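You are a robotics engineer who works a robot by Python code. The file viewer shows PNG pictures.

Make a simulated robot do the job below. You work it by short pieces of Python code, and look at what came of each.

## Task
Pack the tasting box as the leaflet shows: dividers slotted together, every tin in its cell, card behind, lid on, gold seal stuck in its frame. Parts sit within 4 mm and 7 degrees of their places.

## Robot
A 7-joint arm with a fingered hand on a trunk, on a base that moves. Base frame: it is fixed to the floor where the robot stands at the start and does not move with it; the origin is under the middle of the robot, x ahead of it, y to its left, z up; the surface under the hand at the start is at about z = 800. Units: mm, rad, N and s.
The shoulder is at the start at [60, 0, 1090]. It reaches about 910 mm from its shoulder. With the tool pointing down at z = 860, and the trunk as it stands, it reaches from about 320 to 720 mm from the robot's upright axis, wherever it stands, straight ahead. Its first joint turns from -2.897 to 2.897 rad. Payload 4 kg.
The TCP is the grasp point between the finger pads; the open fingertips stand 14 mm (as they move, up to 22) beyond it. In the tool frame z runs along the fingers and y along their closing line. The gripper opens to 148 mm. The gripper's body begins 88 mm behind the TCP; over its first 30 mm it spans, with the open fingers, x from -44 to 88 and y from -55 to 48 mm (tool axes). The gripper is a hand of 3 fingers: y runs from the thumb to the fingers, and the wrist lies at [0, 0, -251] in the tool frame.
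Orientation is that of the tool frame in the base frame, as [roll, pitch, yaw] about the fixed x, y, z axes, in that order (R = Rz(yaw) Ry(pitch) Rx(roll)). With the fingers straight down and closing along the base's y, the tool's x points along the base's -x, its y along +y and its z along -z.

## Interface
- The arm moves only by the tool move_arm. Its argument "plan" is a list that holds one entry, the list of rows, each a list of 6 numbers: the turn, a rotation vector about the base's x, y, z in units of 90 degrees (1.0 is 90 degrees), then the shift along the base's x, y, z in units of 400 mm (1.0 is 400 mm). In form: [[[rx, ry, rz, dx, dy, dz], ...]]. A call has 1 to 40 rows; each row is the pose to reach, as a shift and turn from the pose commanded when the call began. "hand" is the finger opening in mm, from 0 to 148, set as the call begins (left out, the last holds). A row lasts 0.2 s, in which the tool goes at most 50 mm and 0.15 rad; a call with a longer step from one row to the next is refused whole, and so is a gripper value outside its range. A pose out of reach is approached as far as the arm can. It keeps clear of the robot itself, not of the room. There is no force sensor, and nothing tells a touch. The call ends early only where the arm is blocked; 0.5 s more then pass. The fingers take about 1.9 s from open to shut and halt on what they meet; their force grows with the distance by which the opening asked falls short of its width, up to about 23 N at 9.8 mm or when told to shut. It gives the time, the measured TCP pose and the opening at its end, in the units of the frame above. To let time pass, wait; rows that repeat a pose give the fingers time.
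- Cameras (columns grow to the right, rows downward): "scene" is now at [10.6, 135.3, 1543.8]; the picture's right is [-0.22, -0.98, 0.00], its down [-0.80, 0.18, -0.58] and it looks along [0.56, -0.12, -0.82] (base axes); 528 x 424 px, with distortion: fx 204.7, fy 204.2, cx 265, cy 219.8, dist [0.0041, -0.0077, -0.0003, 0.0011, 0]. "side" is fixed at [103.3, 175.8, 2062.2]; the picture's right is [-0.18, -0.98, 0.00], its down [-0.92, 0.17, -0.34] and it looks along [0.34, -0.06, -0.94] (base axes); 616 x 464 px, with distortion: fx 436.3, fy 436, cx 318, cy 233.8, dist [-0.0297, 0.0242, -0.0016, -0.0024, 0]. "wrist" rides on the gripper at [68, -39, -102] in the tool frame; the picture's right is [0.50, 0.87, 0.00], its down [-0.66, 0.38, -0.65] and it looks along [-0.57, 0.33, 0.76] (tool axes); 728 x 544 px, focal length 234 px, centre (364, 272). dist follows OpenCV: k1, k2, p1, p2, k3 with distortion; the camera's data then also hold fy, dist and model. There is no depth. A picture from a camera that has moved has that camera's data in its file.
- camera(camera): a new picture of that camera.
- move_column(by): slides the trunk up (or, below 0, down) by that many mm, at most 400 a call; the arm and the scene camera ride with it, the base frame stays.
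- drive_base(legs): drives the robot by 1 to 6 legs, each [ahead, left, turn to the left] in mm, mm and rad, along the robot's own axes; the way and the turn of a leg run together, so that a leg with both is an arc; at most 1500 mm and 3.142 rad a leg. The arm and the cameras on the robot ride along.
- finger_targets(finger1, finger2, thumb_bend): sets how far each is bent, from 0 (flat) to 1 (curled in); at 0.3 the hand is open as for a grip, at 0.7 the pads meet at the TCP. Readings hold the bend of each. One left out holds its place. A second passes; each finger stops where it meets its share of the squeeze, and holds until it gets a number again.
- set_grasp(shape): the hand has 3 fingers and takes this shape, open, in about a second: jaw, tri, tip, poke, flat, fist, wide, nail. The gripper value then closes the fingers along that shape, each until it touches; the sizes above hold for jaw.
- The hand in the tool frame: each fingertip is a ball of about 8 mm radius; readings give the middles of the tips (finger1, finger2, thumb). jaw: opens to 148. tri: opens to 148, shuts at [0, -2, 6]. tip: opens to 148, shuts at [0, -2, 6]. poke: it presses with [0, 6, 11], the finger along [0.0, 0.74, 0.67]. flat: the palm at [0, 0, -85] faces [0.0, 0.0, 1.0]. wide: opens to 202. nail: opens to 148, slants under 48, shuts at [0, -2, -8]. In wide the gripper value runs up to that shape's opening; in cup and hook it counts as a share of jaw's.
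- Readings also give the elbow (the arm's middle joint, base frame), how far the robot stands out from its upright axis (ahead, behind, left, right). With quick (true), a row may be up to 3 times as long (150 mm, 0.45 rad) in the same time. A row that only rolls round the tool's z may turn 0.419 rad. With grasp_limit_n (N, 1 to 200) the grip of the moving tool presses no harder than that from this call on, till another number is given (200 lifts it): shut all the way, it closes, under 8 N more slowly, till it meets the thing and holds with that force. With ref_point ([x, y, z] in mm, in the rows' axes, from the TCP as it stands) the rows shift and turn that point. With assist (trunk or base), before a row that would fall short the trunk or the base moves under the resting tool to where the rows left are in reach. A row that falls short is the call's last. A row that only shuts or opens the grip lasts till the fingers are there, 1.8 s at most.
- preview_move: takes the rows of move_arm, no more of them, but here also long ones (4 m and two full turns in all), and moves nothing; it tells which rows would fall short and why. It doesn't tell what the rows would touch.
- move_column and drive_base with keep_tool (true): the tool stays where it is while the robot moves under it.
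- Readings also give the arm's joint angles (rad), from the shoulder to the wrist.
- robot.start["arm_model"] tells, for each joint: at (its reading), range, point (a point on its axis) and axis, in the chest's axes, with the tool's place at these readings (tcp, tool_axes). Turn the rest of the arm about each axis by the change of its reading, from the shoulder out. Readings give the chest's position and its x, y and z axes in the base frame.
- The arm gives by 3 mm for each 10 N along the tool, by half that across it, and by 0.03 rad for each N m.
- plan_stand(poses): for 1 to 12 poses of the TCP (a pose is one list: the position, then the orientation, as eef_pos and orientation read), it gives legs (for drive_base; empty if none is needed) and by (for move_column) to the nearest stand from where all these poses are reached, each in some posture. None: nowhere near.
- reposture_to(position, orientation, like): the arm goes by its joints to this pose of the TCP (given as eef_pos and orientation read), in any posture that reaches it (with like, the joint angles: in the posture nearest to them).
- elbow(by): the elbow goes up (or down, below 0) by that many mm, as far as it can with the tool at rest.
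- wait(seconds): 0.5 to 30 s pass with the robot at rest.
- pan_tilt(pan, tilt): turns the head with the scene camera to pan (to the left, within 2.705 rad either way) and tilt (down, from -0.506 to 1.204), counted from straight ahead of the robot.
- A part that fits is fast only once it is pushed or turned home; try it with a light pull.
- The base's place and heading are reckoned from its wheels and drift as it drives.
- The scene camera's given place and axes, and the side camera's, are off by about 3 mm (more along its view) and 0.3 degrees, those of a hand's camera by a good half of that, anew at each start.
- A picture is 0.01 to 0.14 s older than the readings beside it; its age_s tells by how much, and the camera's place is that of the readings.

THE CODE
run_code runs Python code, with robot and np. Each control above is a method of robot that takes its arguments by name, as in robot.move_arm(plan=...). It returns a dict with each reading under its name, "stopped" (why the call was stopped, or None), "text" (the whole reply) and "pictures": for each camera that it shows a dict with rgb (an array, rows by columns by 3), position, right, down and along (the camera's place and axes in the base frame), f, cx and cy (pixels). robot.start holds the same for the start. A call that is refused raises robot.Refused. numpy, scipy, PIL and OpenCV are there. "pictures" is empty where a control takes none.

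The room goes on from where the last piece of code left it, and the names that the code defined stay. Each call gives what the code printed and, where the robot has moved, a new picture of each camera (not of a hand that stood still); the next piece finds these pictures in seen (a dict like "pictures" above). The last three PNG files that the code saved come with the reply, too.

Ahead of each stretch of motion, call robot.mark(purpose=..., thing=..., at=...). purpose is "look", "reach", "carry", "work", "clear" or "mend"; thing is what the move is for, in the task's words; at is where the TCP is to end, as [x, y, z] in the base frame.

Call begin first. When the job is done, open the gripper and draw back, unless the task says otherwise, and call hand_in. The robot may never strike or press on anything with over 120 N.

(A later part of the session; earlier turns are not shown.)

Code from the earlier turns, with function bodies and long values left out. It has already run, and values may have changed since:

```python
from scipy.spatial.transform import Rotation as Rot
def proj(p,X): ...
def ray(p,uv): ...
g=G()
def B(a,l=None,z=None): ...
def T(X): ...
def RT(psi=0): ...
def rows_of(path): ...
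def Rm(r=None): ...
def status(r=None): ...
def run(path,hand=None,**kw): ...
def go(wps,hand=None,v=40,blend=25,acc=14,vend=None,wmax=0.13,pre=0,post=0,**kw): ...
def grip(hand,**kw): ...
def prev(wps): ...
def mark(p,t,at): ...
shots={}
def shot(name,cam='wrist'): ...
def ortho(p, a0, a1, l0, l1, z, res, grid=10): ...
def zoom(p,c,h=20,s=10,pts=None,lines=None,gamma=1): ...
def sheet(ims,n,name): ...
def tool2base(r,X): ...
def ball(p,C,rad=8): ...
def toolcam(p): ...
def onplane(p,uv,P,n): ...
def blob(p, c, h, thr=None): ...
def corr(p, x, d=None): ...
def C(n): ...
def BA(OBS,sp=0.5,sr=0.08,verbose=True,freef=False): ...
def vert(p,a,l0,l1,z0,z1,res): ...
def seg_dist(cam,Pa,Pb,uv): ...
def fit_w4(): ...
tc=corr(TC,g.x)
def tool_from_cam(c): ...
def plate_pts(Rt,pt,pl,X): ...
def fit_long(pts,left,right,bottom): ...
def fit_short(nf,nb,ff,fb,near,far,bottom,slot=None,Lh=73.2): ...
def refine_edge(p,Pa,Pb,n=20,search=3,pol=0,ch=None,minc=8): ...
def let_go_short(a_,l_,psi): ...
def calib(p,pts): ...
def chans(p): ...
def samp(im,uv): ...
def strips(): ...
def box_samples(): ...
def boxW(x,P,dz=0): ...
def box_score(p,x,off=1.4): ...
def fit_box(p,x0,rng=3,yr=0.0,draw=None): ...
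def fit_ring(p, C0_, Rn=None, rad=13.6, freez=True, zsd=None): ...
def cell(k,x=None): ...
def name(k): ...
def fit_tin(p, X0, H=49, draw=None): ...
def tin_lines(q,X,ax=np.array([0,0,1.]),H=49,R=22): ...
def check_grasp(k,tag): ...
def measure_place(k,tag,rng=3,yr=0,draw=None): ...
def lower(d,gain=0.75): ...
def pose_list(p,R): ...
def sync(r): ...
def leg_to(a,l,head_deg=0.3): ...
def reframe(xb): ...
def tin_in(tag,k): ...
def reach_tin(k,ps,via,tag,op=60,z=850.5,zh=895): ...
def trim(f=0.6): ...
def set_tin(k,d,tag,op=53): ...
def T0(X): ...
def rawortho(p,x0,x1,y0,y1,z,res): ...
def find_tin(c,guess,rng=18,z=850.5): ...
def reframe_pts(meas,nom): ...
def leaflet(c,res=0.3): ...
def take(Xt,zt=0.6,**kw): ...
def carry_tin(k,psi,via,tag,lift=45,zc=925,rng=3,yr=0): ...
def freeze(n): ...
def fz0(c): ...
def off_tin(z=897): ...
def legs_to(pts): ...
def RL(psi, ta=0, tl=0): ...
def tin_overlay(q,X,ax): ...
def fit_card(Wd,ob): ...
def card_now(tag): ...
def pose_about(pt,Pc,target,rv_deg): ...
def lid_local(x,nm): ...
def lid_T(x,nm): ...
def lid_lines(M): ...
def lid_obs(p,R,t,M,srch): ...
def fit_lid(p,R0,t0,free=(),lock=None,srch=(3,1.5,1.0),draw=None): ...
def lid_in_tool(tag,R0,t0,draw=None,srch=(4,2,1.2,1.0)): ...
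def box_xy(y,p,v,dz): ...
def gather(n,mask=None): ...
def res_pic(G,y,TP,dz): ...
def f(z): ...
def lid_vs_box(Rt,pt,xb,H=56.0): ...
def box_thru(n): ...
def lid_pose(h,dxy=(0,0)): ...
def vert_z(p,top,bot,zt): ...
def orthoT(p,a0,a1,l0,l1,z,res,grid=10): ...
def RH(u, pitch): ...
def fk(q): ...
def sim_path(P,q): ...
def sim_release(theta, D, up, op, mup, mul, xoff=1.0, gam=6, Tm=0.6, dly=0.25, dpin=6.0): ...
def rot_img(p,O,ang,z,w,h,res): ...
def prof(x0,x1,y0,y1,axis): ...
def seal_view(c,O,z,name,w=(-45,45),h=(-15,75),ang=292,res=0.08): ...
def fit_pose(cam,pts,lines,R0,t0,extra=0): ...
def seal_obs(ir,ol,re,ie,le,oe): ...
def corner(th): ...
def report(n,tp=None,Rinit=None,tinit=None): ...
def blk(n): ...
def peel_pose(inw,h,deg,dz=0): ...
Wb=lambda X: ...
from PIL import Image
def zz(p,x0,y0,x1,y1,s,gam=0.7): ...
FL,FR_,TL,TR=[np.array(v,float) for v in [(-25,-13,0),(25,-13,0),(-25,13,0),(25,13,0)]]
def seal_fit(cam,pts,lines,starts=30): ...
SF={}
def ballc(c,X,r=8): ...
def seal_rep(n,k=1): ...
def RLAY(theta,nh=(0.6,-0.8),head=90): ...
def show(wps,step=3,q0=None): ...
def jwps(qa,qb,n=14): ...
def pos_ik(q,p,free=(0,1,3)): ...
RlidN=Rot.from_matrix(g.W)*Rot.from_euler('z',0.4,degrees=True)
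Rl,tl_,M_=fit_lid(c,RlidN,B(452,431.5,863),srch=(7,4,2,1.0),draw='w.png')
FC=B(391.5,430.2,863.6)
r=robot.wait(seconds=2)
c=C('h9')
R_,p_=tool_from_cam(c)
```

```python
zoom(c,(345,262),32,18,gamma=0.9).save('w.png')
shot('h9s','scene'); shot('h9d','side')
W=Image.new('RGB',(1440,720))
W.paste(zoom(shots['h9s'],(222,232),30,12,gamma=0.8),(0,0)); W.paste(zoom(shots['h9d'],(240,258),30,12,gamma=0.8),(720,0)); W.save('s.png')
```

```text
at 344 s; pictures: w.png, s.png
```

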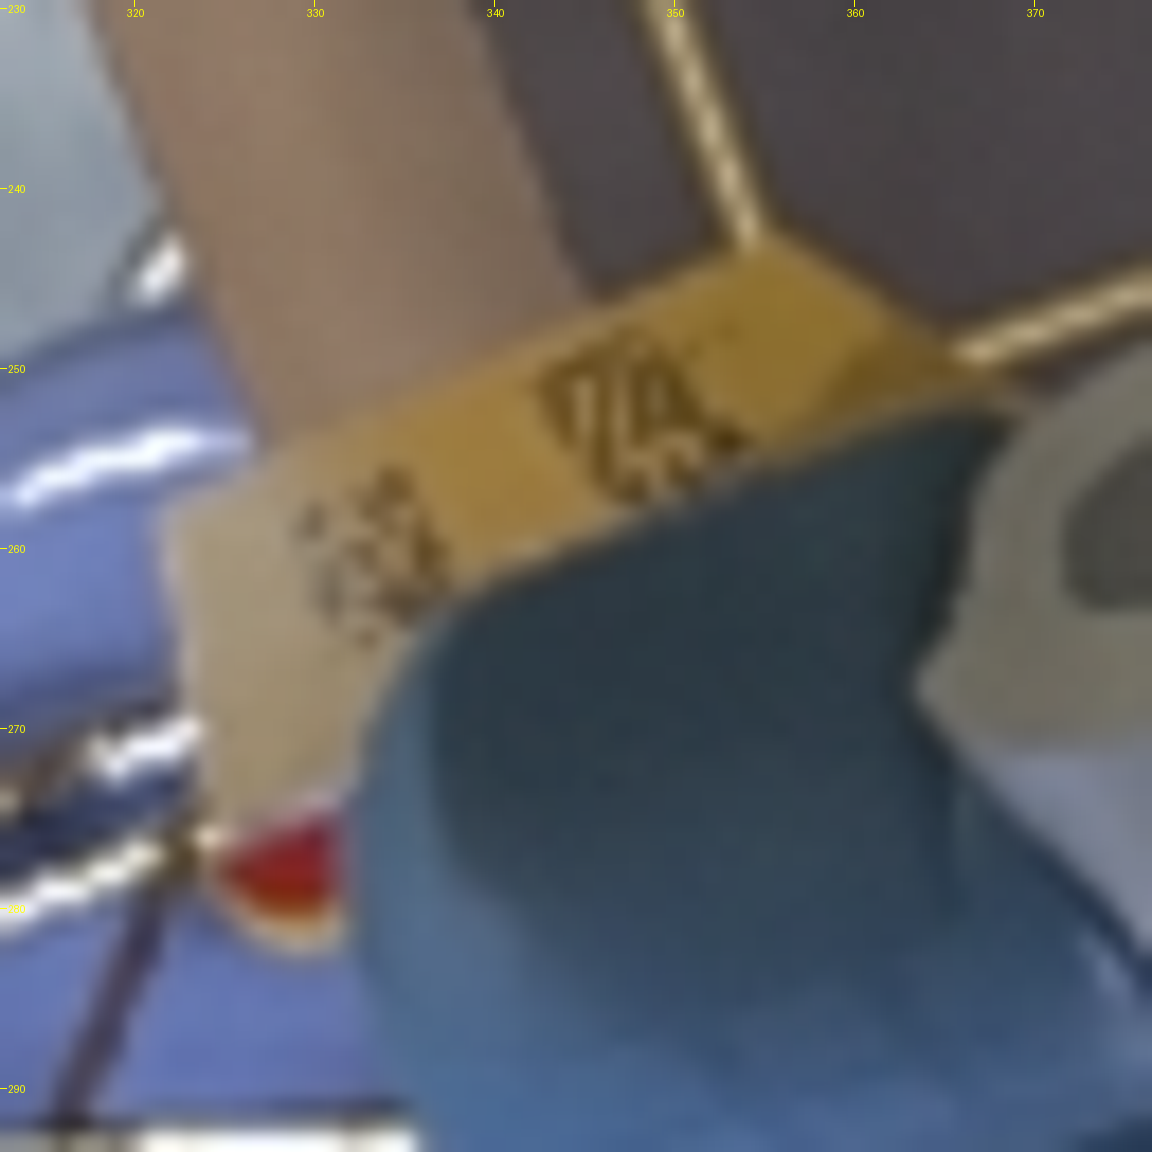

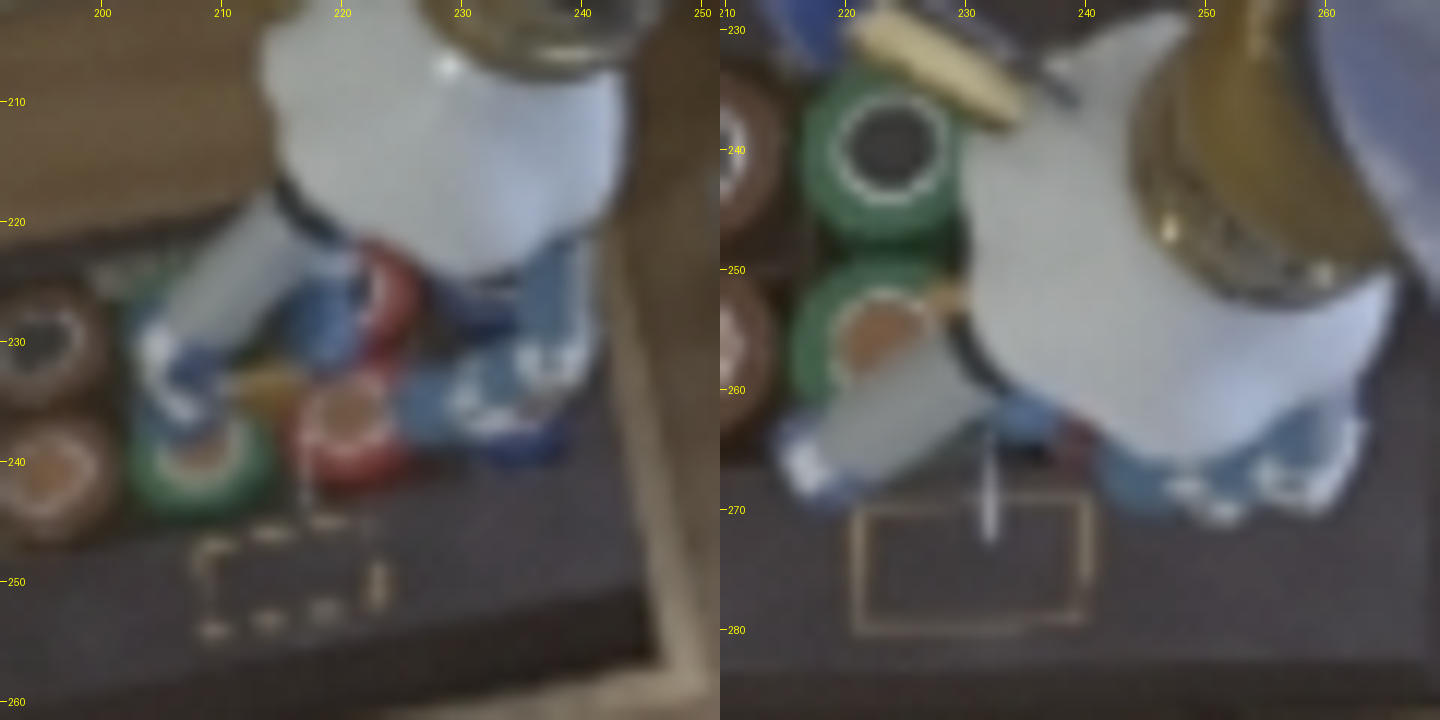

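```python
SF['h9']=([(FL,(321.5,258.2)),(FR_,(324.2,276.0)),(TL,(355.3,242.3))],[(TL,TR,[(360,245.3),(365,248.7),(369,251.6)]),(FR_,TR,[(331,273.0)]),(FL,TL,[(330,254),(345,247)]),(FL,FR_,[(322.7,266)])])
Rs9,ts9=seal_rep('h9',2)
c=C('h9'); R_,p_=tool_from_cam(c)
print([T(R_.apply(x)+p_) for x in g.last['fingertips']])
```

```text
h9 0.1 [-0.  -0.1  0.   0.1  0.  -0.1 -0.1 -0.1  0.1  0.1 -0.1 -0.1 -0. ] [0.4 0.1 1.1 0.4 0.7 0.7]
   FL [370.9 412.6 939.4] tool [-33.1 -16.5  26.9]
   FR [388.7 405.2 985.5] tool [ -8.9 -19.  -16.8]
   TL [395.2 414.7 930.3] tool [-15.3   0.2  35.9]
   TR [413.  407.3 976.5] tool [ 9.  -2.4 -7.8]
   normal T [-0.03  0.99  0.17] tool [ 0.54 -0.77  0.35] x tool [ 0.49 -0.05 -0.87] up in seal [ 0.92 -0.35  0.17]
   f1 T [396.1 397.2 978.4] in seal frame [22.3 -4.3 -9.3]
h9 148.3 [-1.9 -1.   2.5 -0.4  7.3  0.8  2.2 -3.4 -7.9 -1.1  0.2 -1.8  0.3] [0.4 0.1 1.1 0.5 0.6 0.6]
   FL [382.1 414.2 967.3] tool [-14.9 -22.    3.5]
   FR [362.9 398.1 924. ] tool [-51.6  -5.1  33. ]
   TL [406.  413.2 957.1] tool [ 0.6 -2.9 11.9]
   TR [386.8 397.1 913.8] tool [-36.   14.   41.3]
   normal T [ 0.09 -0.95  0.31] tool [-0.32  0.59 -0.74] x tool [-0.73  0.34  0.59] up in seal [-0.87 -0.39  0.31]
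   f1 T [396.1 397.2 978.4] in seal frame [-34.5  -3.8  20.8]
[array([396.1, 397.2, 978.4]), array([392. , 379.1, 943.9]), array([383.5, 435.6, 976.2])]
at 344 s; pictures: none, as the robot has not moved
```

```python
def on_tool_plane(uv,n,d):
    v=ray(tc,uv)[0];o=np.array(tc['position']);return o+v*(d-o@n)/(v@n)
for nm,uv in [('thumb distal',(275.5,219)),('thumb middle',(189,242.5))]: print(nm,np.round(on_tool_plane(uv,np.array([1.,0,0]),10.5),1))
e1=np.array([0.5,-0.866,0]);r1=np.array([0.866,0.5,0])
for nm,uv in [('f1 distal',(378,258)),('f1 middle',(446,267))]:
    X=on_tool_plane(uv,e1,10.5);print(nm,np.round([X@r1,X[2]],1))
nT=(R_.inv()*Rs9).apply([0,0,1]); pivT=np.array(g.last['fingertips'][0])+9.3*nT; print(nT,pivT)
NH=nT[:2]/np.linalg.norm(nT[:2]); nback=np.degrees(np.arcsin(nT[2])); print(NH,nback)
from scipy.optimize import minimize
def chain(slope,h,N,prev_=None):
    # N strips, pivot 2.7 from right end; minimal hinge energy with the free end on the lid; returns node list (F,h) from pivot
    Ls=np.r_[50/N-2.7,[50/N]*(N-1)]
    def nodes(x):
        s_=np.radians(slope-np.r_[0,np.cumsum(x)]);return np.c_[np.r_[0,np.cumsum(Ls*np.cos(s_))],h-np.r_[0,np.cumsum(Ls*np.sin(s_))]]
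    so=minimize(lambda x:(x**2).sum()/1000,np.ones(N-1)*15 if prev_ is None else prev_,constraints=[{'type':'ineq','fun':lambda x:nodes(x)[1:,1]}],method='SLSQP')
    return nodes(so.x),so.x
for th_,h_ in [(30,46.5),(30,44),(30,41),(27,38),(20,34),(12,30),(5,27.5),(0,25)]:
    print(th_,h_,[(N,np.round(chain(90+nback-th_,h_,N)[0][-1,0],1),np.round(chain(90+nback-th_,h_,N)[1])) for N in (3,4,6)])
```

```text
thumb distal [ 10.5 -48.3 -18. ]
thumb middle [ 10.5 -64.5 -46.9]
f1 distal [ 11.5 -19.2]
f1 middle [ 36.5 -40.6]
[ 0.54047849 -0.76721908  0.34533733] [ -4.17355001 -13.33513749 -11.3883628 ]
[ 0.57590922 -0.81751365] 20.20238922607743
30 46.5 [(3, np.float64(8.7), array([1., 1.])), (4, np.float64(8.7), array([0., 0., 0.])), (6, np.float64(8.7), array([0., 0., 0., 0., 0.]))]
30 44 [(3, np.float64(16.3), array([12.,  7.])), (4, np.float64(16.5), array([8., 6., 3.])), (6, np.float64(16.7), array([5., 5., 4., 3., 1.]))]
30 41 [(3, np.float64(21.3), array([19., 11.])), (4, np.float64(21.8), array([14., 11.,  6.])), (6, np.float64(22.2), array([9., 8., 6., 4., 2.]))]
27 38 [(3, np.float64(24.2), array([28., 16.])), (4, np.float64(25.0), array([20., 16.,  8.])), (6, np.float64(25.6), array([13., 11.,  9.,  6.,  3.]))]
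20 34 [(3, np.float64(25.7), array([41., 24.])), (4, np.float64(27.1), array([29., 23., 12.])), (6, np.float64(28.2), array([19., 17., 14., 10.,  5.]))]
12 30 [(3, np.float64(25.8), array([53., 31.])), (4, np.float64(27.7), array([38., 30., 16.])), (6, np.float64(29.3), array([24., 22., 18., 13.,  6.]))]
5 27.5 [(3, np.float64(4.0), array([-2538.,  2643.])), (4, np.float64(27.1), array([44., 35., 18.])), (6, np.float64(29.1), array([28., 26., 21., 15.,  7.]))]
0 25 [(3, np.float64(-35.4), array([-38., -20.])), (4, np.float64(26.8), array([49., 39., 20.])), (6, np.float64(29.0), array([31., 29., 24., 17.,  8.]))]
at 344 s; pictures: none, as the robot has not moved
```

```python
def lay_pose(F,h,S,theta):
    R=RLAY(theta,NH,90.3); return (FC+g.W@np.array([S,F,h])-R.apply(pivT),R)
p_h,R_h=lay_pose(16.3,59,4.8,30); print(T(p_h))
mark('carry','gold seal',p_h)
r=robot.finger_targets(finger2=0.63,thumb_bend=0.6); g.last=r; status(r); print(r['bend'])
r=go([(p_h,R_h)],v=15,acc=5,post=6)
shot('k1'); shot('k1s','scene'); shot('k1d','side')
zoom(shots['k1'],(350,245),70,9,gamma=0.8).save('w.png')
```

```text
[407.4 444.9 908.5]
t 344.9 T [409.6 406.5 966.4] err [ 1.3 -0.2  1.4] rot err deg [-0.07 -0.2  -0.2 ] open 15.3 stop None
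  tips [[-9.2, -6.2, -14.6], [-19.3, 10.9, 6.1], [-0.5, -26.6, 6.2]] q [0.246, 0.269, 0.541, 2.206, 0.627, 0.648, 0.709] chest [47.8, 194.5, 1089.0]
[0.83, 0.63, 0.6]
t 347.8 T [407.9 443.1 911.2] err [ 0.5 -1.8  2.7] rot err deg [-0.07 -0.24  0.03] open 15.3 stop None
  tips [[-9.2, -6.2, -14.6], [-18.1, 11.2, 6.0], [-0.5, -26.6, 6.2]] q [0.138, 0.45, 0.553, 2.208, 0.649, 0.433, 0.723] chest [47.8, 194.5, 1089.0]
at 348 s; pictures: scene, wrist, side, w.png
```

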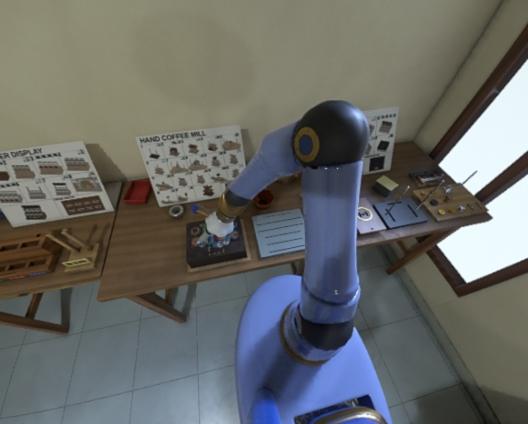

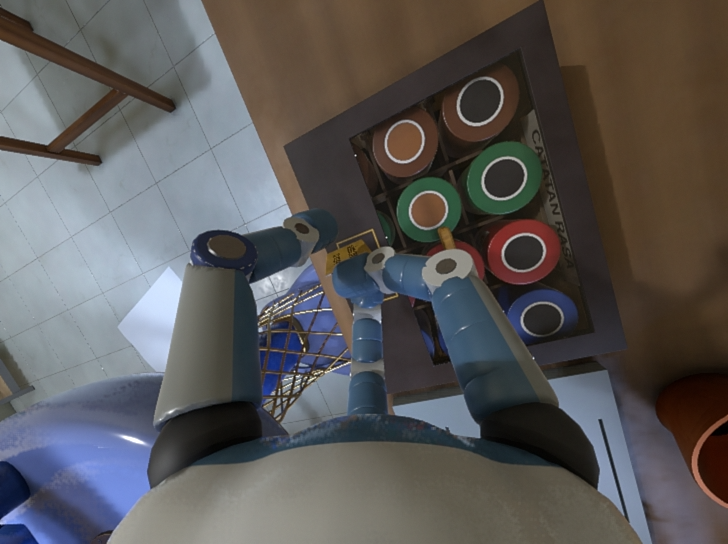

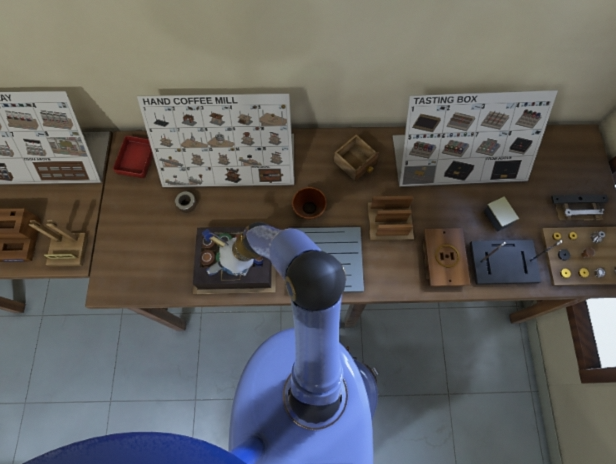

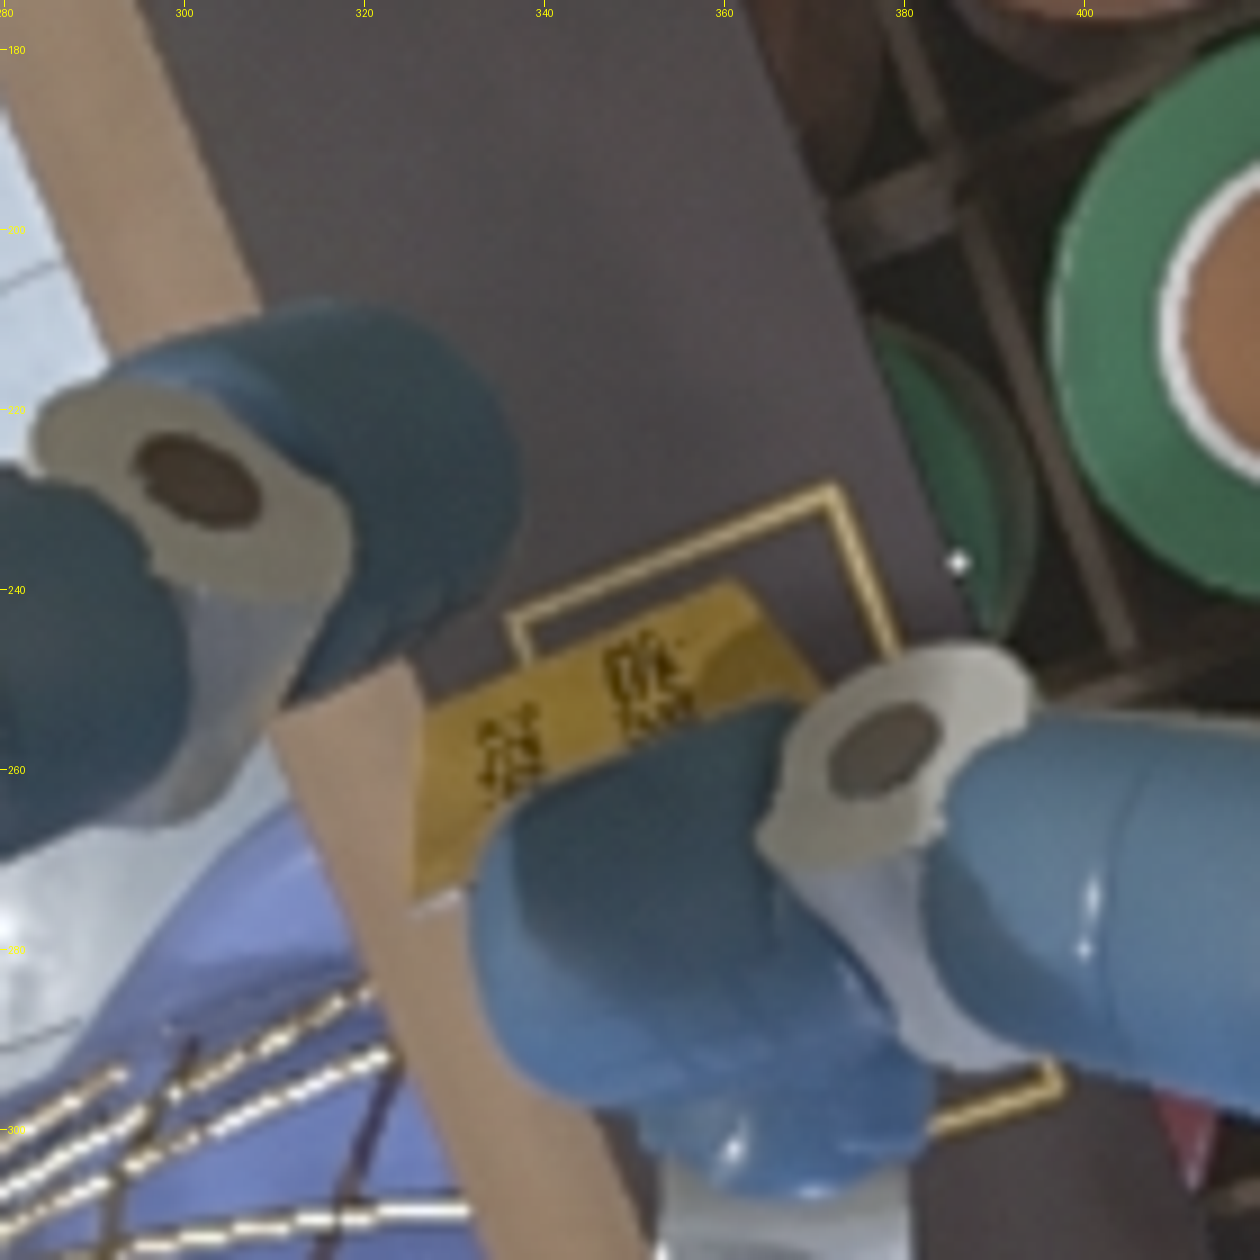

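```python
LF={}
def lidframe(n):
    c=C(n); Rl,tl_,M_=fit_lid(c,RlidN,B(451,430.4,864),srch=(4,2,1.0))
    fc=Rl.apply([-59.46,0,0])+tl_; LF[n]=(Rl,fc)
    print('frame',T(fc),np.round((Rot.from_matrix(g.W).inv()*Rl).as_euler('xyz',degrees=True),2))
    R_,p_=tool_from_cam(c); L=lambda X:np.round(Rl.inv().apply(X-fc),1)
    print('S,F,h: tips',[L(R_.apply(x)+p_) for x in shots[n]['read']['fingertips']],'pivot',L(R_.apply(pivT)+p_))
    return L
L=lidframe('k1')
SF['k1']=([(FL,(326.2,253.2)),(FR_,(325.3,275.0)),(TL,(361.0,238.5))],[(TL,TR,[(365,243.6),(370.5,251)]),(FR_,TR,[(330.5,273.0)]),(FL,TL,[(333,250.4),(345,245.3)]),(FL,FR_,[(325.8,264)])])
Rs_,ts_=seal_rep('k1',1)
print([L(Rs_.apply(X)+ts_) for X in (FL,TL,FR_,TR)])
zoom(C('k1'),(350,255),30,18,gamma=0.8,lines=[proj(C('k1'),Rs_.apply([FL,FR_,TR,TL,FL])+ts_)]).save('w.png')
```

```text
{'ha+': (69, 0.08), 'ha-': (23, -0.01), 'hl+': (54, 0.01), 'hl-': (36, 0.02), 'wb+': (7, -0.43), 'wf+': (33, -0.12), 'wl+': (31, -0.18), 'wl-': (13, 0.06), 'fb+': (4, -0.21), 'ff+': (2, 0.11), 'fl+': (6, 0.18), 'fl-': (3, 0.34)} 315
frame [392.5 430.6 864.1] [-0.06 -0.13  0.36]
S,F,h: tips [array([ 3.2,  4.7, 58.1]), array([ 6. , -1.8, 30.6]), array([-1.4, 33.9, 50.9])] pivot [ 3.2 13.8 59.7]
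k1 0.2 [ 0.2 -0.1 -0.1  0.1 -0.2  0.1 -0.1  0.2  0.1  0.1  0.   0. ] [0.4 0.1 1.  0.4 0.8 0.7]
   FL [374.  453.2 881.3] tool [-29.6 -14.7  29.8]
   FR [388.5 443.6 928.2] tool [ -9.  -18.5 -15.6]
   TL [398.9 454.  873.8] tool [-11.2   2.3  36.7]
   TR [413.3 444.3 920.7] tool [ 9.4 -1.5 -8.7]
   normal T [0.03 0.98 0.19] tool [ 0.57 -0.75  0.32] x tool [ 0.41 -0.08 -0.91] up in seal [ 0.94 -0.29  0.19]
   f1 T [395.5 435.3 922.2] in seal frame [23.  -4.8 -9.1]
[array([-18.3,  22.7,  17.3]), array([ 6.6, 23.3,  9.7]), array([-3.8, 13. , 64.1]), array([21.1, 13.5, 56.5])]
at 348 s; pictures: w.png
```

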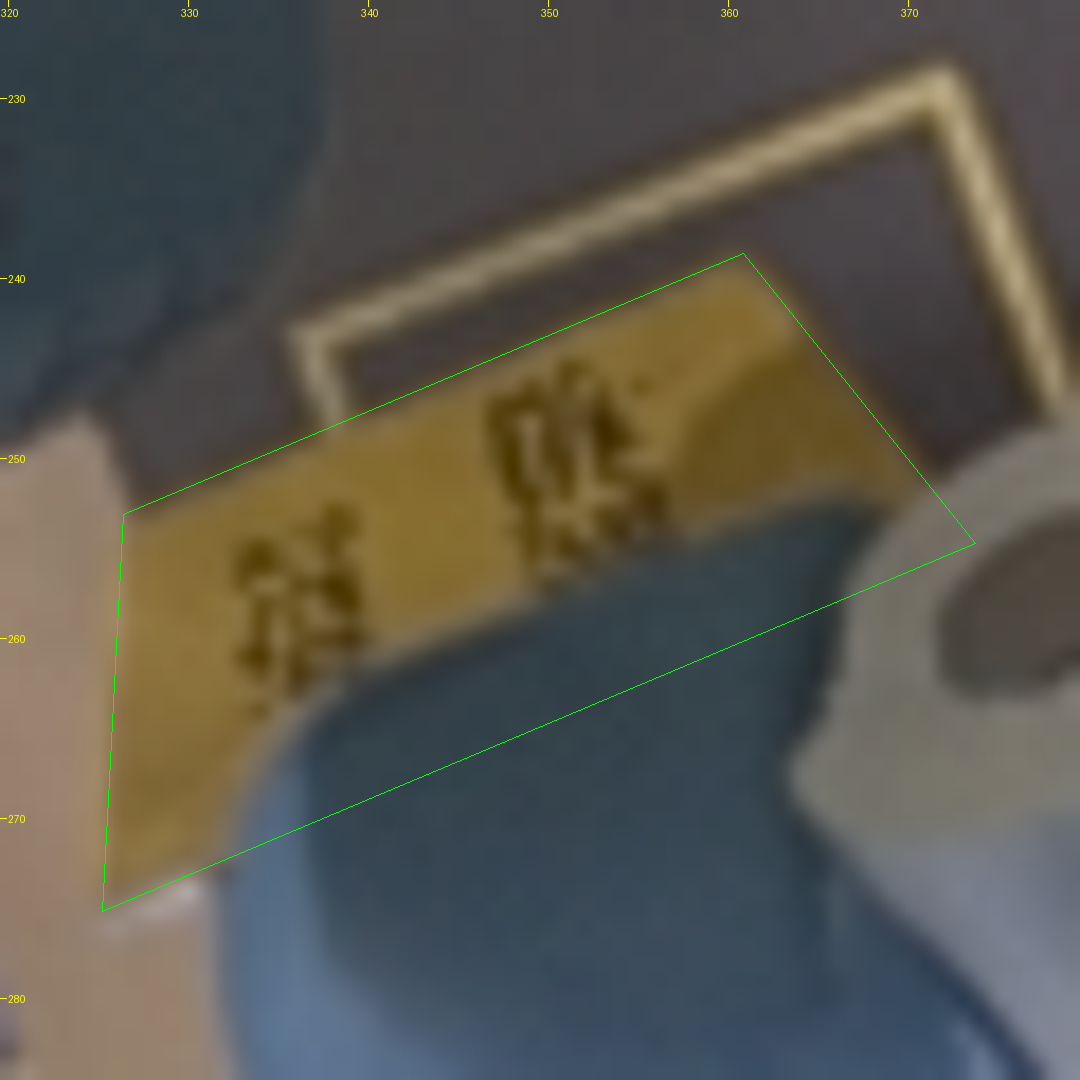

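```python
OFF=np.array([-1.6,-2.5,0.7])  # actual minus commanded (S,F,h)
def lp(S,F,h,theta): 
    v=np.array([S,F,h])-OFF; return lay_pose(v[1],v[2],v[0],theta)
W_=[lp(9.6,15.5,51.5,30),lp(9.4,15.2,49.2,30),lp(2,13.8,47.5,30),lp(-4.5,10.5,45.2,30)]
mark('carry','gold seal',W_[-1][0])
r=go(W_,v=2.5,acc=1.5,blend=1.5,post=2)
shot('k2'); shot('k2s','scene')
L=lidframe('k2')
zoom(shots['k2'],(350,250),45,14,gamma=0.8).save('w.png')
```

```text
t 350.9 T [402.3 440.8 895. ] err [ 2.6 -0.8  1. ] rot err deg [-0.07 -0.24  0.03] open 15.3 stop None
  tips [[-9.2, -6.2, -14.6], [-18.1, 11.2, 6.0], [-0.5, -26.6, 6.2]] q [0.164, 0.483, 0.578, 2.239, 0.674, 0.379, 0.674] chest [47.9, 194.5, 1089.0]
{'ha+': (63, 0.11), 'ha-': (26, -0.01), 'hl+': (43, 0.03), 'hl-': (37, 0.02), 'wb+': (11, -0.33), 'wf+': (37, 0.01), 'wl+': (35, -0.19), 'wl-': (16, 0.02), 'fb+': (5, -0.1), 'fl+': (1, 0.14), 'fl-': (4, 0.2)} 326
frame [391.3 431.4 863.7] [ 0.02 -0.26  0.3 ]
S,F,h: tips [array([-3.4,  1.4, 43.8]), array([-0.7, -5. , 16.2]), array([-8. , 30.6, 36.6])] pivot [-3.4 10.6 45.3]
at 351 s; pictures: scene, wrist, side, w.png
```

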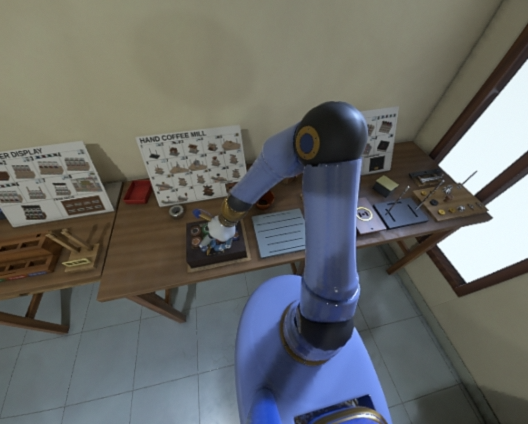

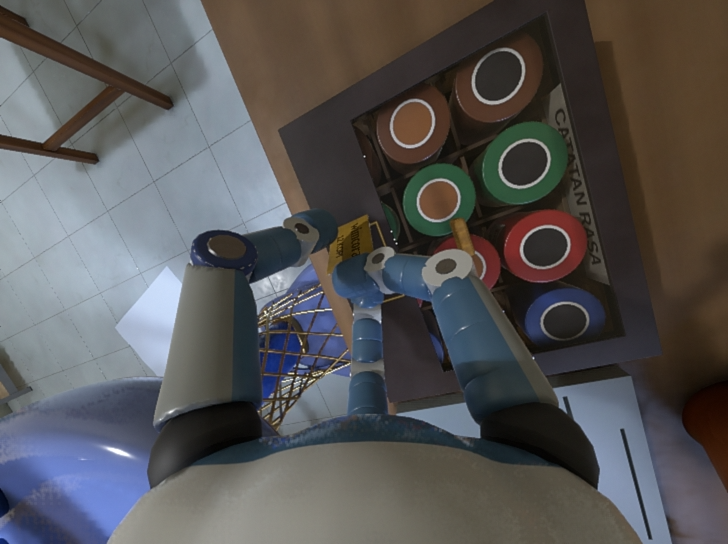

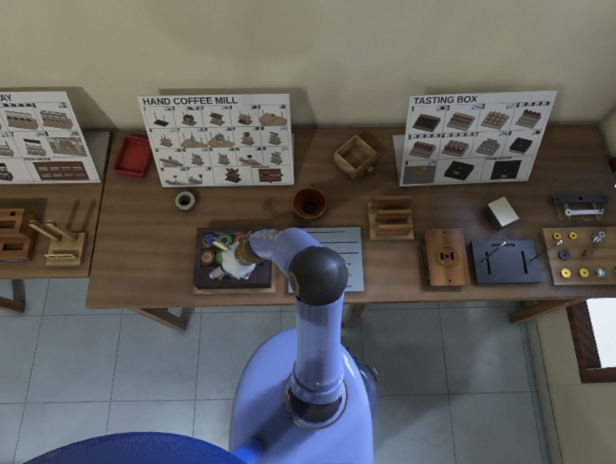

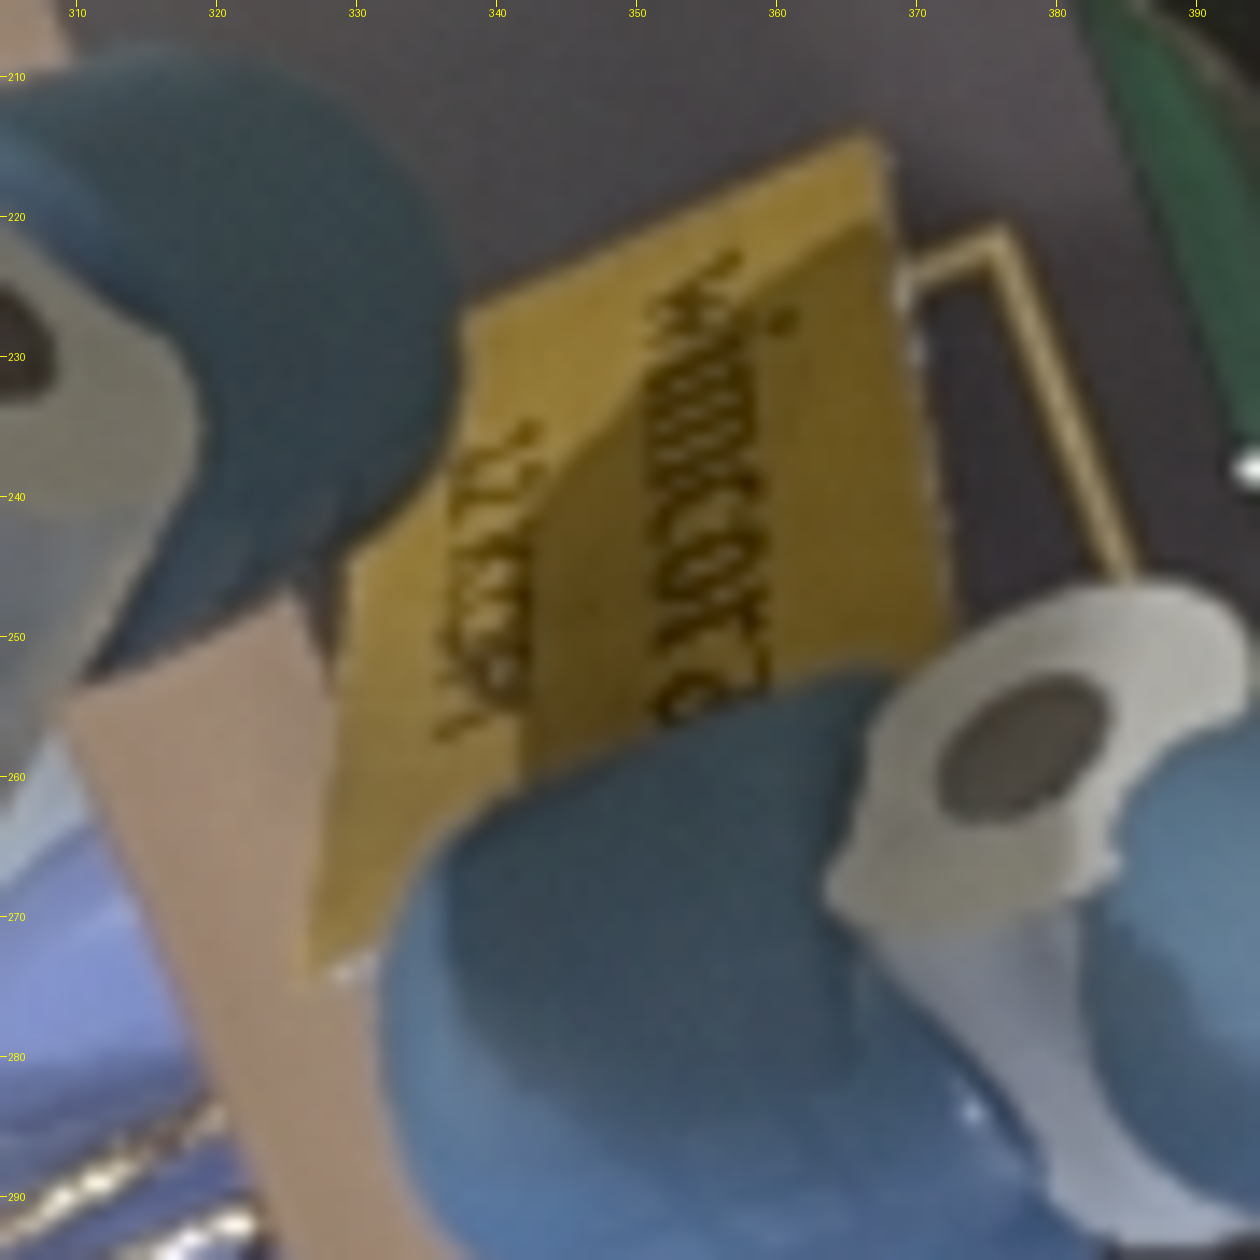

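```python
SF['k2']=([(FR_,(326.2,274.3)),(TL,(367.0,213.6))],[(TL,TR,[(369.0,227),(370.5,237),(372.3,249)]),(FR_,TR,[(331,272.3)]),(FL,TL,[(339,226.3),(350,221.3),(360,216.6)]),(FL,FR_,[(329.3,246),(328.2,256),(327,266)])])
Rs_,ts_=seal_rep('k2',1)
print([L(Rs_.apply(X)+ts_) for X in (FL,TL,FR_,TR)])
c=C('k2');Rl,fc=LF['k2']
for uv in [(367.0,213.6),(339,226.3)]: print(L(onplane(c,uv,fc+[0,0,0.8],Rl.apply([0,0,1]))[0]))
zoom(C('k2'),(350,245),38,16,gamma=0.8,lines=[proj(C('k2'),Rs_.apply([FL,FR_,TR,TL,FL])+ts_)]).save('w.png')
zoom(shots['k2s'],(218,243),22,20,gamma=0.7).save('s.png')
```

```text
k2 0.2 [-0.2  0.  -0.2  0.  -0.1  0.   0.1  0.   0.1  0.1 -0.1  0.3  0.1  0. ] [0.3 0.1 1.  0.5 0.4 1.1]
   FL [376.4 464.3 866.9] tool [-14.5 -18.4  36.2]
   FR [380.1 441.1 911.1] tool [-10.1 -17.9 -13.6]
   TL [402.3 465.1 865.2] tool [ 6.5 -3.3 38.2]
   TR [406.  442.  909.4] tool [ 10.9  -2.8 -11.6]
   normal T [0.   0.89 0.46] tool [ 0.58 -0.81  0.04] x tool [ 0.09  0.01 -1.  ] up in seal [ 0.88 -0.07  0.46]
   f1 T [387.7 432.8 907.5] in seal frame [26.2 -5.5 -9. ]
[array([-14.8,  32.9,   3.2]), array([11.1, 33.6,  1.4]), array([-11. ,   9.8,  47.4]), array([15. , 10.5, 45.5])]
[11.1 33.7  0.8]
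[-9.9 33.2  0.8]
at 351 s; pictures: w.png, s.png
```

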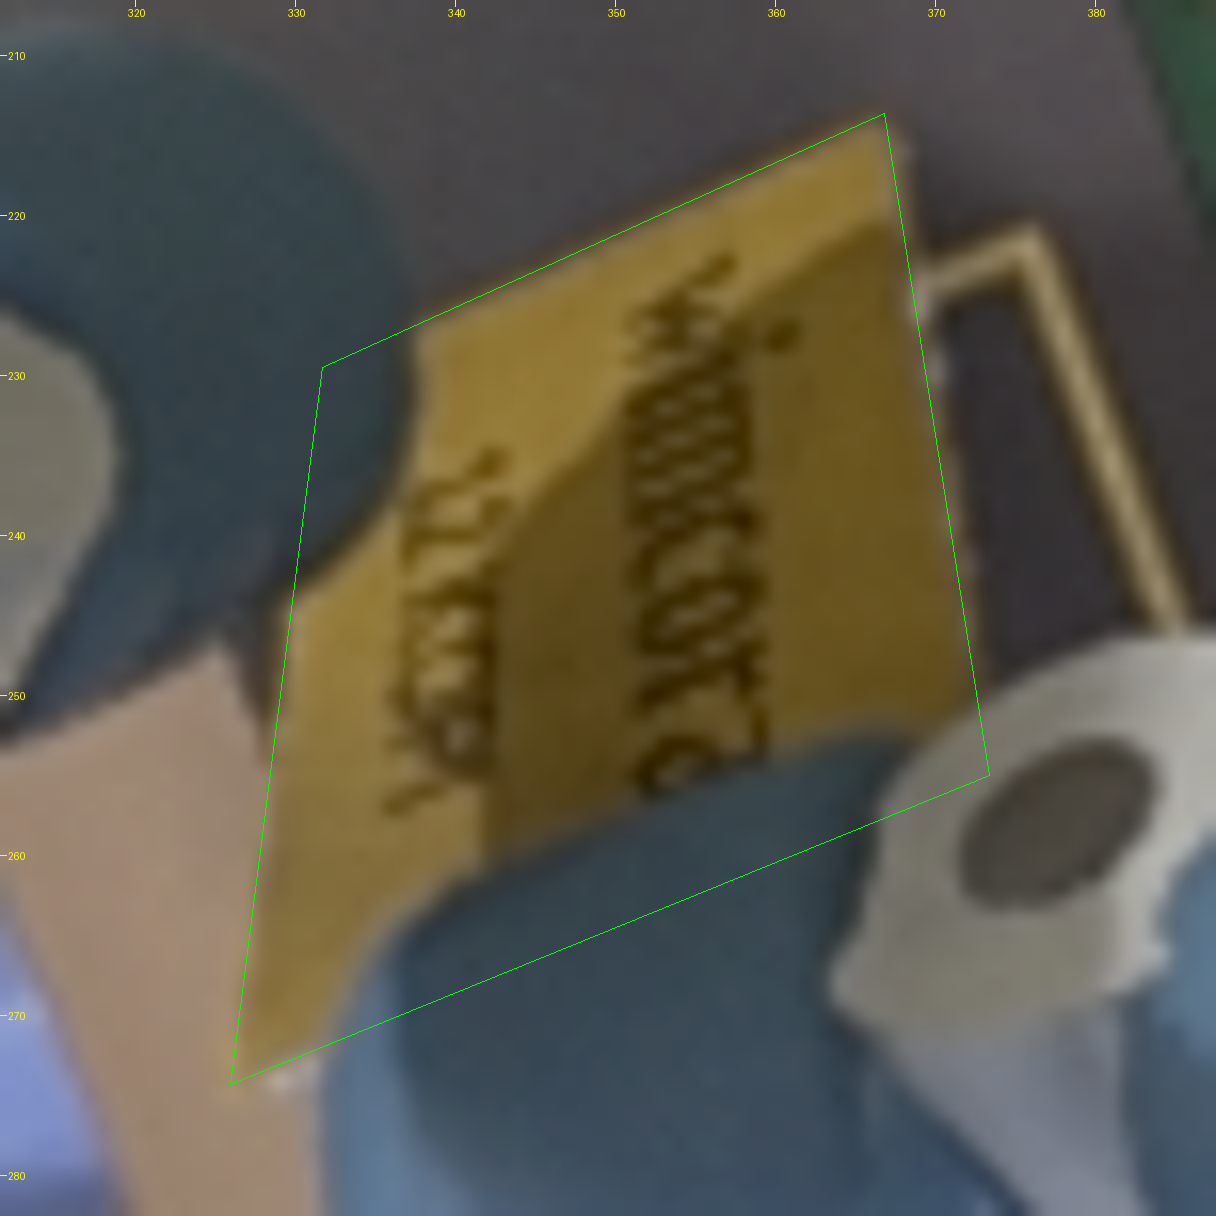

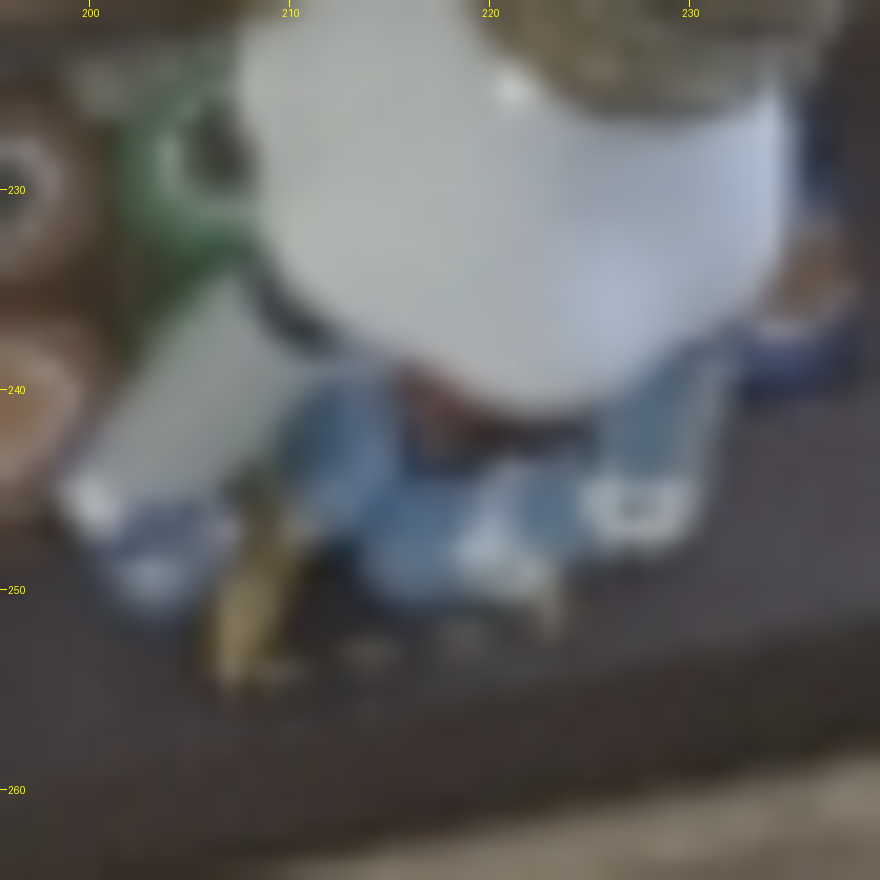

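```python
r=robot.finger_targets(thumb_bend=0.45); g.last=r; status(r)
OFF=np.array([-1.0,-2.0,0.8])
W_=[lp(-4.2,0,44,30),lp(-4.6,-9,41,30),lp(-4.6,-13.5,38.5,28)]
mark('carry','gold seal',W_[-1][0])
r=go(W_,v=3.5,acc=1.5,blend=3,post=2)
shot('k3'); shot('k3s','scene')
L=lidframe('k3')
zoom(shots['k3'],(350,240),48,13,gamma=0.8).save('w.png')
```

```text
t 351.8 T [402.3 440.9 895. ] err [ 2.6 -0.7  1. ] rot err deg [-0.07 -0.24  0.03] open 38.3 stop None
  tips [[-9.2, -6.2, -14.6], [-18.1, 11.2, 6.0], [-0.6, -54.0, 6.2]] q [0.162, 0.483, 0.578, 2.239, 0.674, 0.379, 0.675] chest [47.8, 194.5, 1089.0]
t 354.3 T [399.6 416.4 889.1] err [ 0.6 -0.2  1.8] rot err deg [-0.31 -0.28 -0.07] open 38.3 stop None
  tips [[-9.2, -6.2, -14.6], [-18.1, 11.2, 6.0], [-0.6, -54.0, 6.2]] q [0.175, 0.466, 0.538, 2.262, 0.637, 0.389, 0.668] chest [47.8, 194.6, 1089.0]
{'ha+': (52, 0.1), 'ha-': (41, 0.04), 'hl+': (23, 0.05), 'hl-': (37, -0.01), 'wb+': (4, -0.39), 'wf+': (35, -0.05), 'wl+': (17, -0.15), 'wl-': (19, 0.04), 'fb+': (13, -0.02), 'ff+': (4, 0.1), 'fl+': (9, 0.09)} 305
frame [391.6 432.5 863.2] [-0.29 -0.31  0.36]
S,F,h: tips [array([ -5. , -22.3,  37.8]), array([ -2.3, -29.7,  10.6]), array([-25.4,  26.4,  40.1])] pivot [ -4.9 -13.   39.1]
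at 354 s; pictures: scene, wrist, side, w.png
```

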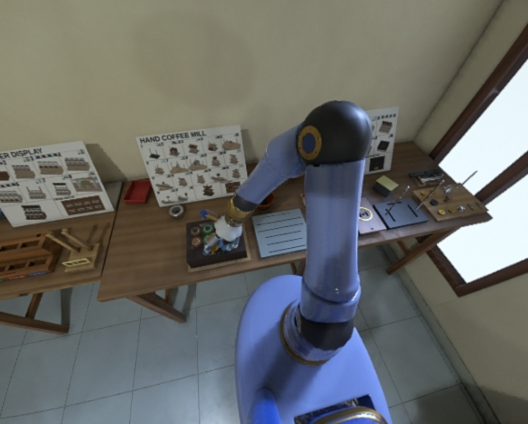

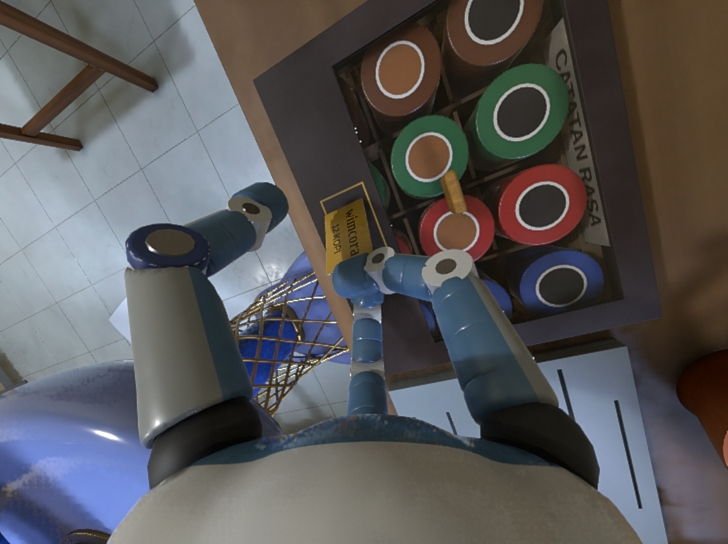

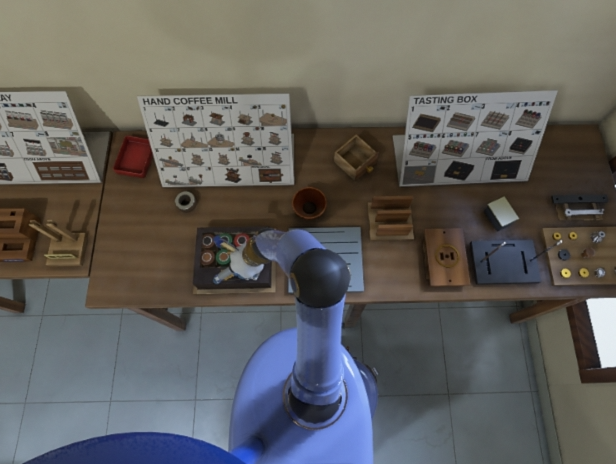

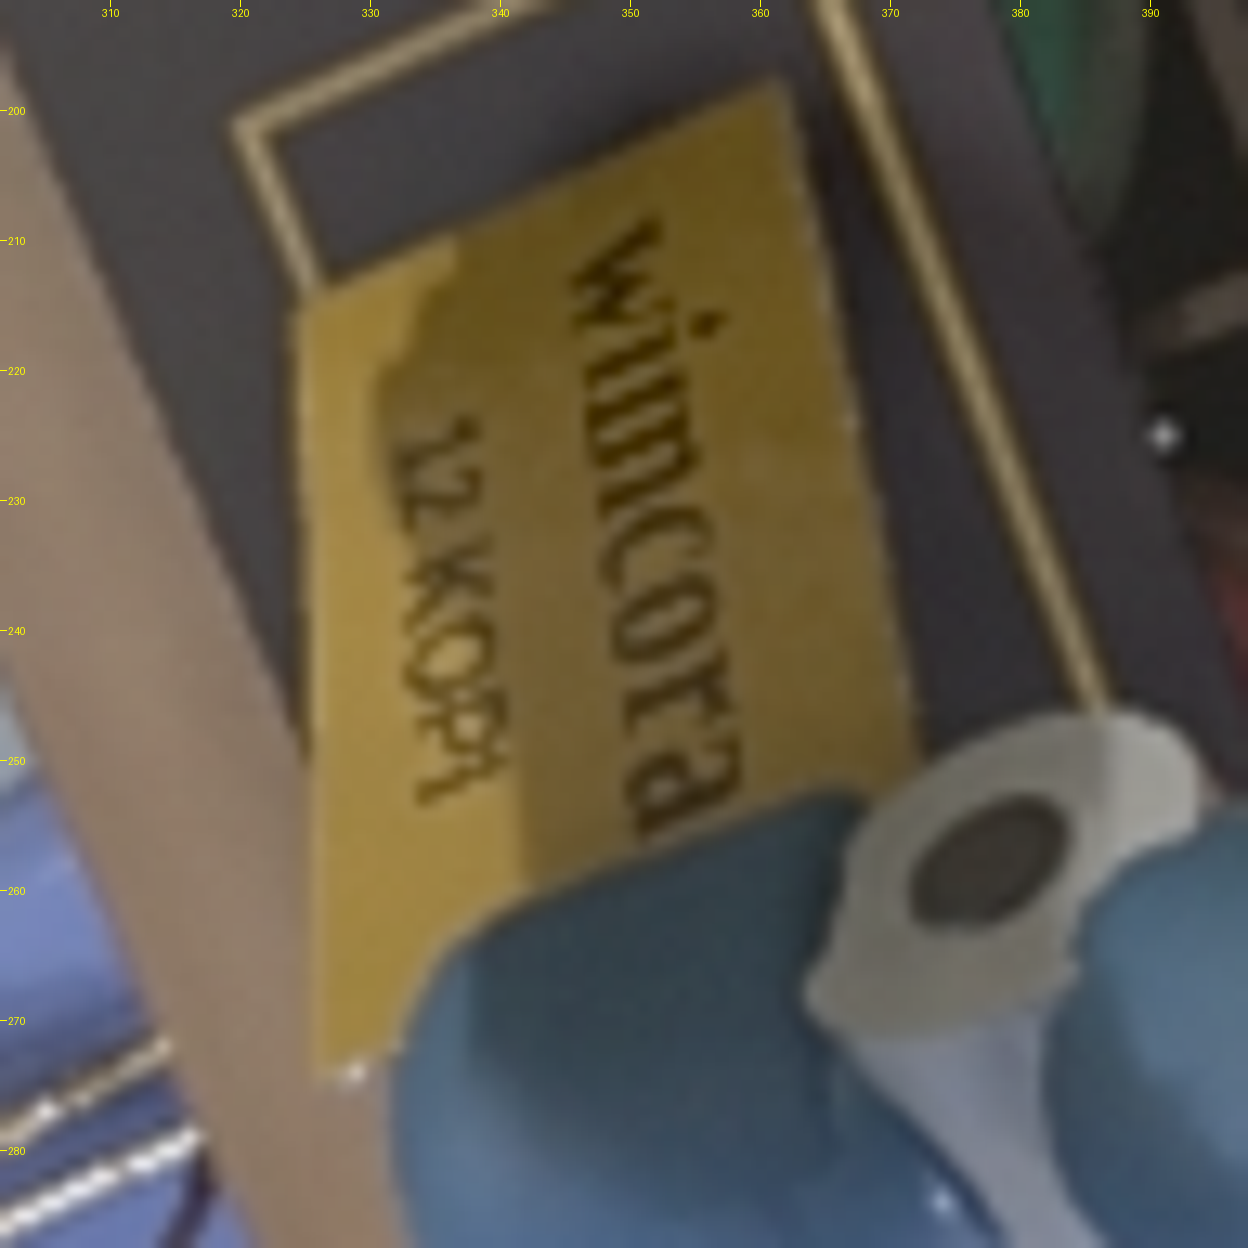

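```python
SF['k3']=([(FR_,(325.6,274.5)),(TL,(361.5,197.2)),(FL,(324.0,215.0))],[(TL,TR,[(364.3,210),(367,224),(369.3,237),(372.0,249)]),(FR_,TR,[(331,272.3)]),(FL,TL,[(335,209.7),(345,205.0),(355,200.2)]),(FL,FR_,[(324.5,230),(325,245),(325.4,260)])])
def seal_lid(n,save='w.png',ctr=(350,240),h=48):
    Rs_,ts_=seal_rep(n,1); Rl,fc=LF[n]; L=lambda X:np.round(Rl.inv().apply(X-fc),1)
    print('FL,TL,FR,TR',[L(Rs_.apply(X)+ts_) for X in (FL,TL,FR_,TR)],'centre',L(ts_))
    x=(Rl.inv()*Rs_).apply([-1,0,0]); print('slope',round(np.degrees(np.arcsin(-x[2])),1),'yaw long',round(np.degrees(np.arctan2(-x[0],x[1])),1))
    c=C(n); R_,p_=tool_from_cam(c); print('pivT in seal',np.round(Rs_.inv().apply(R_.apply(pivT)+p_-ts_),1))
    if save: zoom(c,ctr,h,int(600/h),gamma=0.8,lines=[proj(c,Rs_.apply([FL,FR_,TR,TL,FL])+ts_)]).save(save)
    return Rs_,ts_
seal_lid('k3')
c=C('k3');Rl,fc=LF['k3']
for uv in [(361.5,197.2),(324,215)]: print(L(onplane(c,uv,fc+[0,0,0.6],Rl.apply([0,0,1]))[0]))
```

```text
k3 0.5 [-0.1  0.1 -0.2  0.1  0.3 -0.2 -0.3 -0.1  0.3  0.1 -0.  -0.   0.  -0.   0.1 -0.1 -0.2] [0.2 0.1 0.7 0.3 0.4 0.8]
   FL [377.1 449.9 866.8] tool [ -6.  -27.3  34.2]
   FR [379.5 419.  906. ] tool [ -9.2 -18.4 -14.9]
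   TL [403.  450.8 865.8] tool [ 15.4 -12.5  35.5]
   TR [405.5 419.9 905.1] tool [ 12.1  -3.6 -13.6]
   normal T [-0.    0.79  0.62] tool [ 0.57 -0.8  -0.18] x tool [-0.07  0.18 -0.98] up in seal [ 0.78 -0.04  0.62]
   f1 T [386.6 410.4 901.1] in seal frame [26.9 -6.  -9.8]
FL,TL,FR,TR [array([-14.4,  17.5,   3.7]), array([11.5, 18.2,  2.6]), array([-12. , -13.6,  42.8]), array([ 14. , -12.9,  41.7])] centre [-0.2  2.3 22.7]
slope 51.4 yaw long 4.5
pivT in seal [22.1 -5.8 -1.8]
[11.3 18.4  0.6]
[-15.8  17.8   0.6]
at 354 s; pictures: w.png
```

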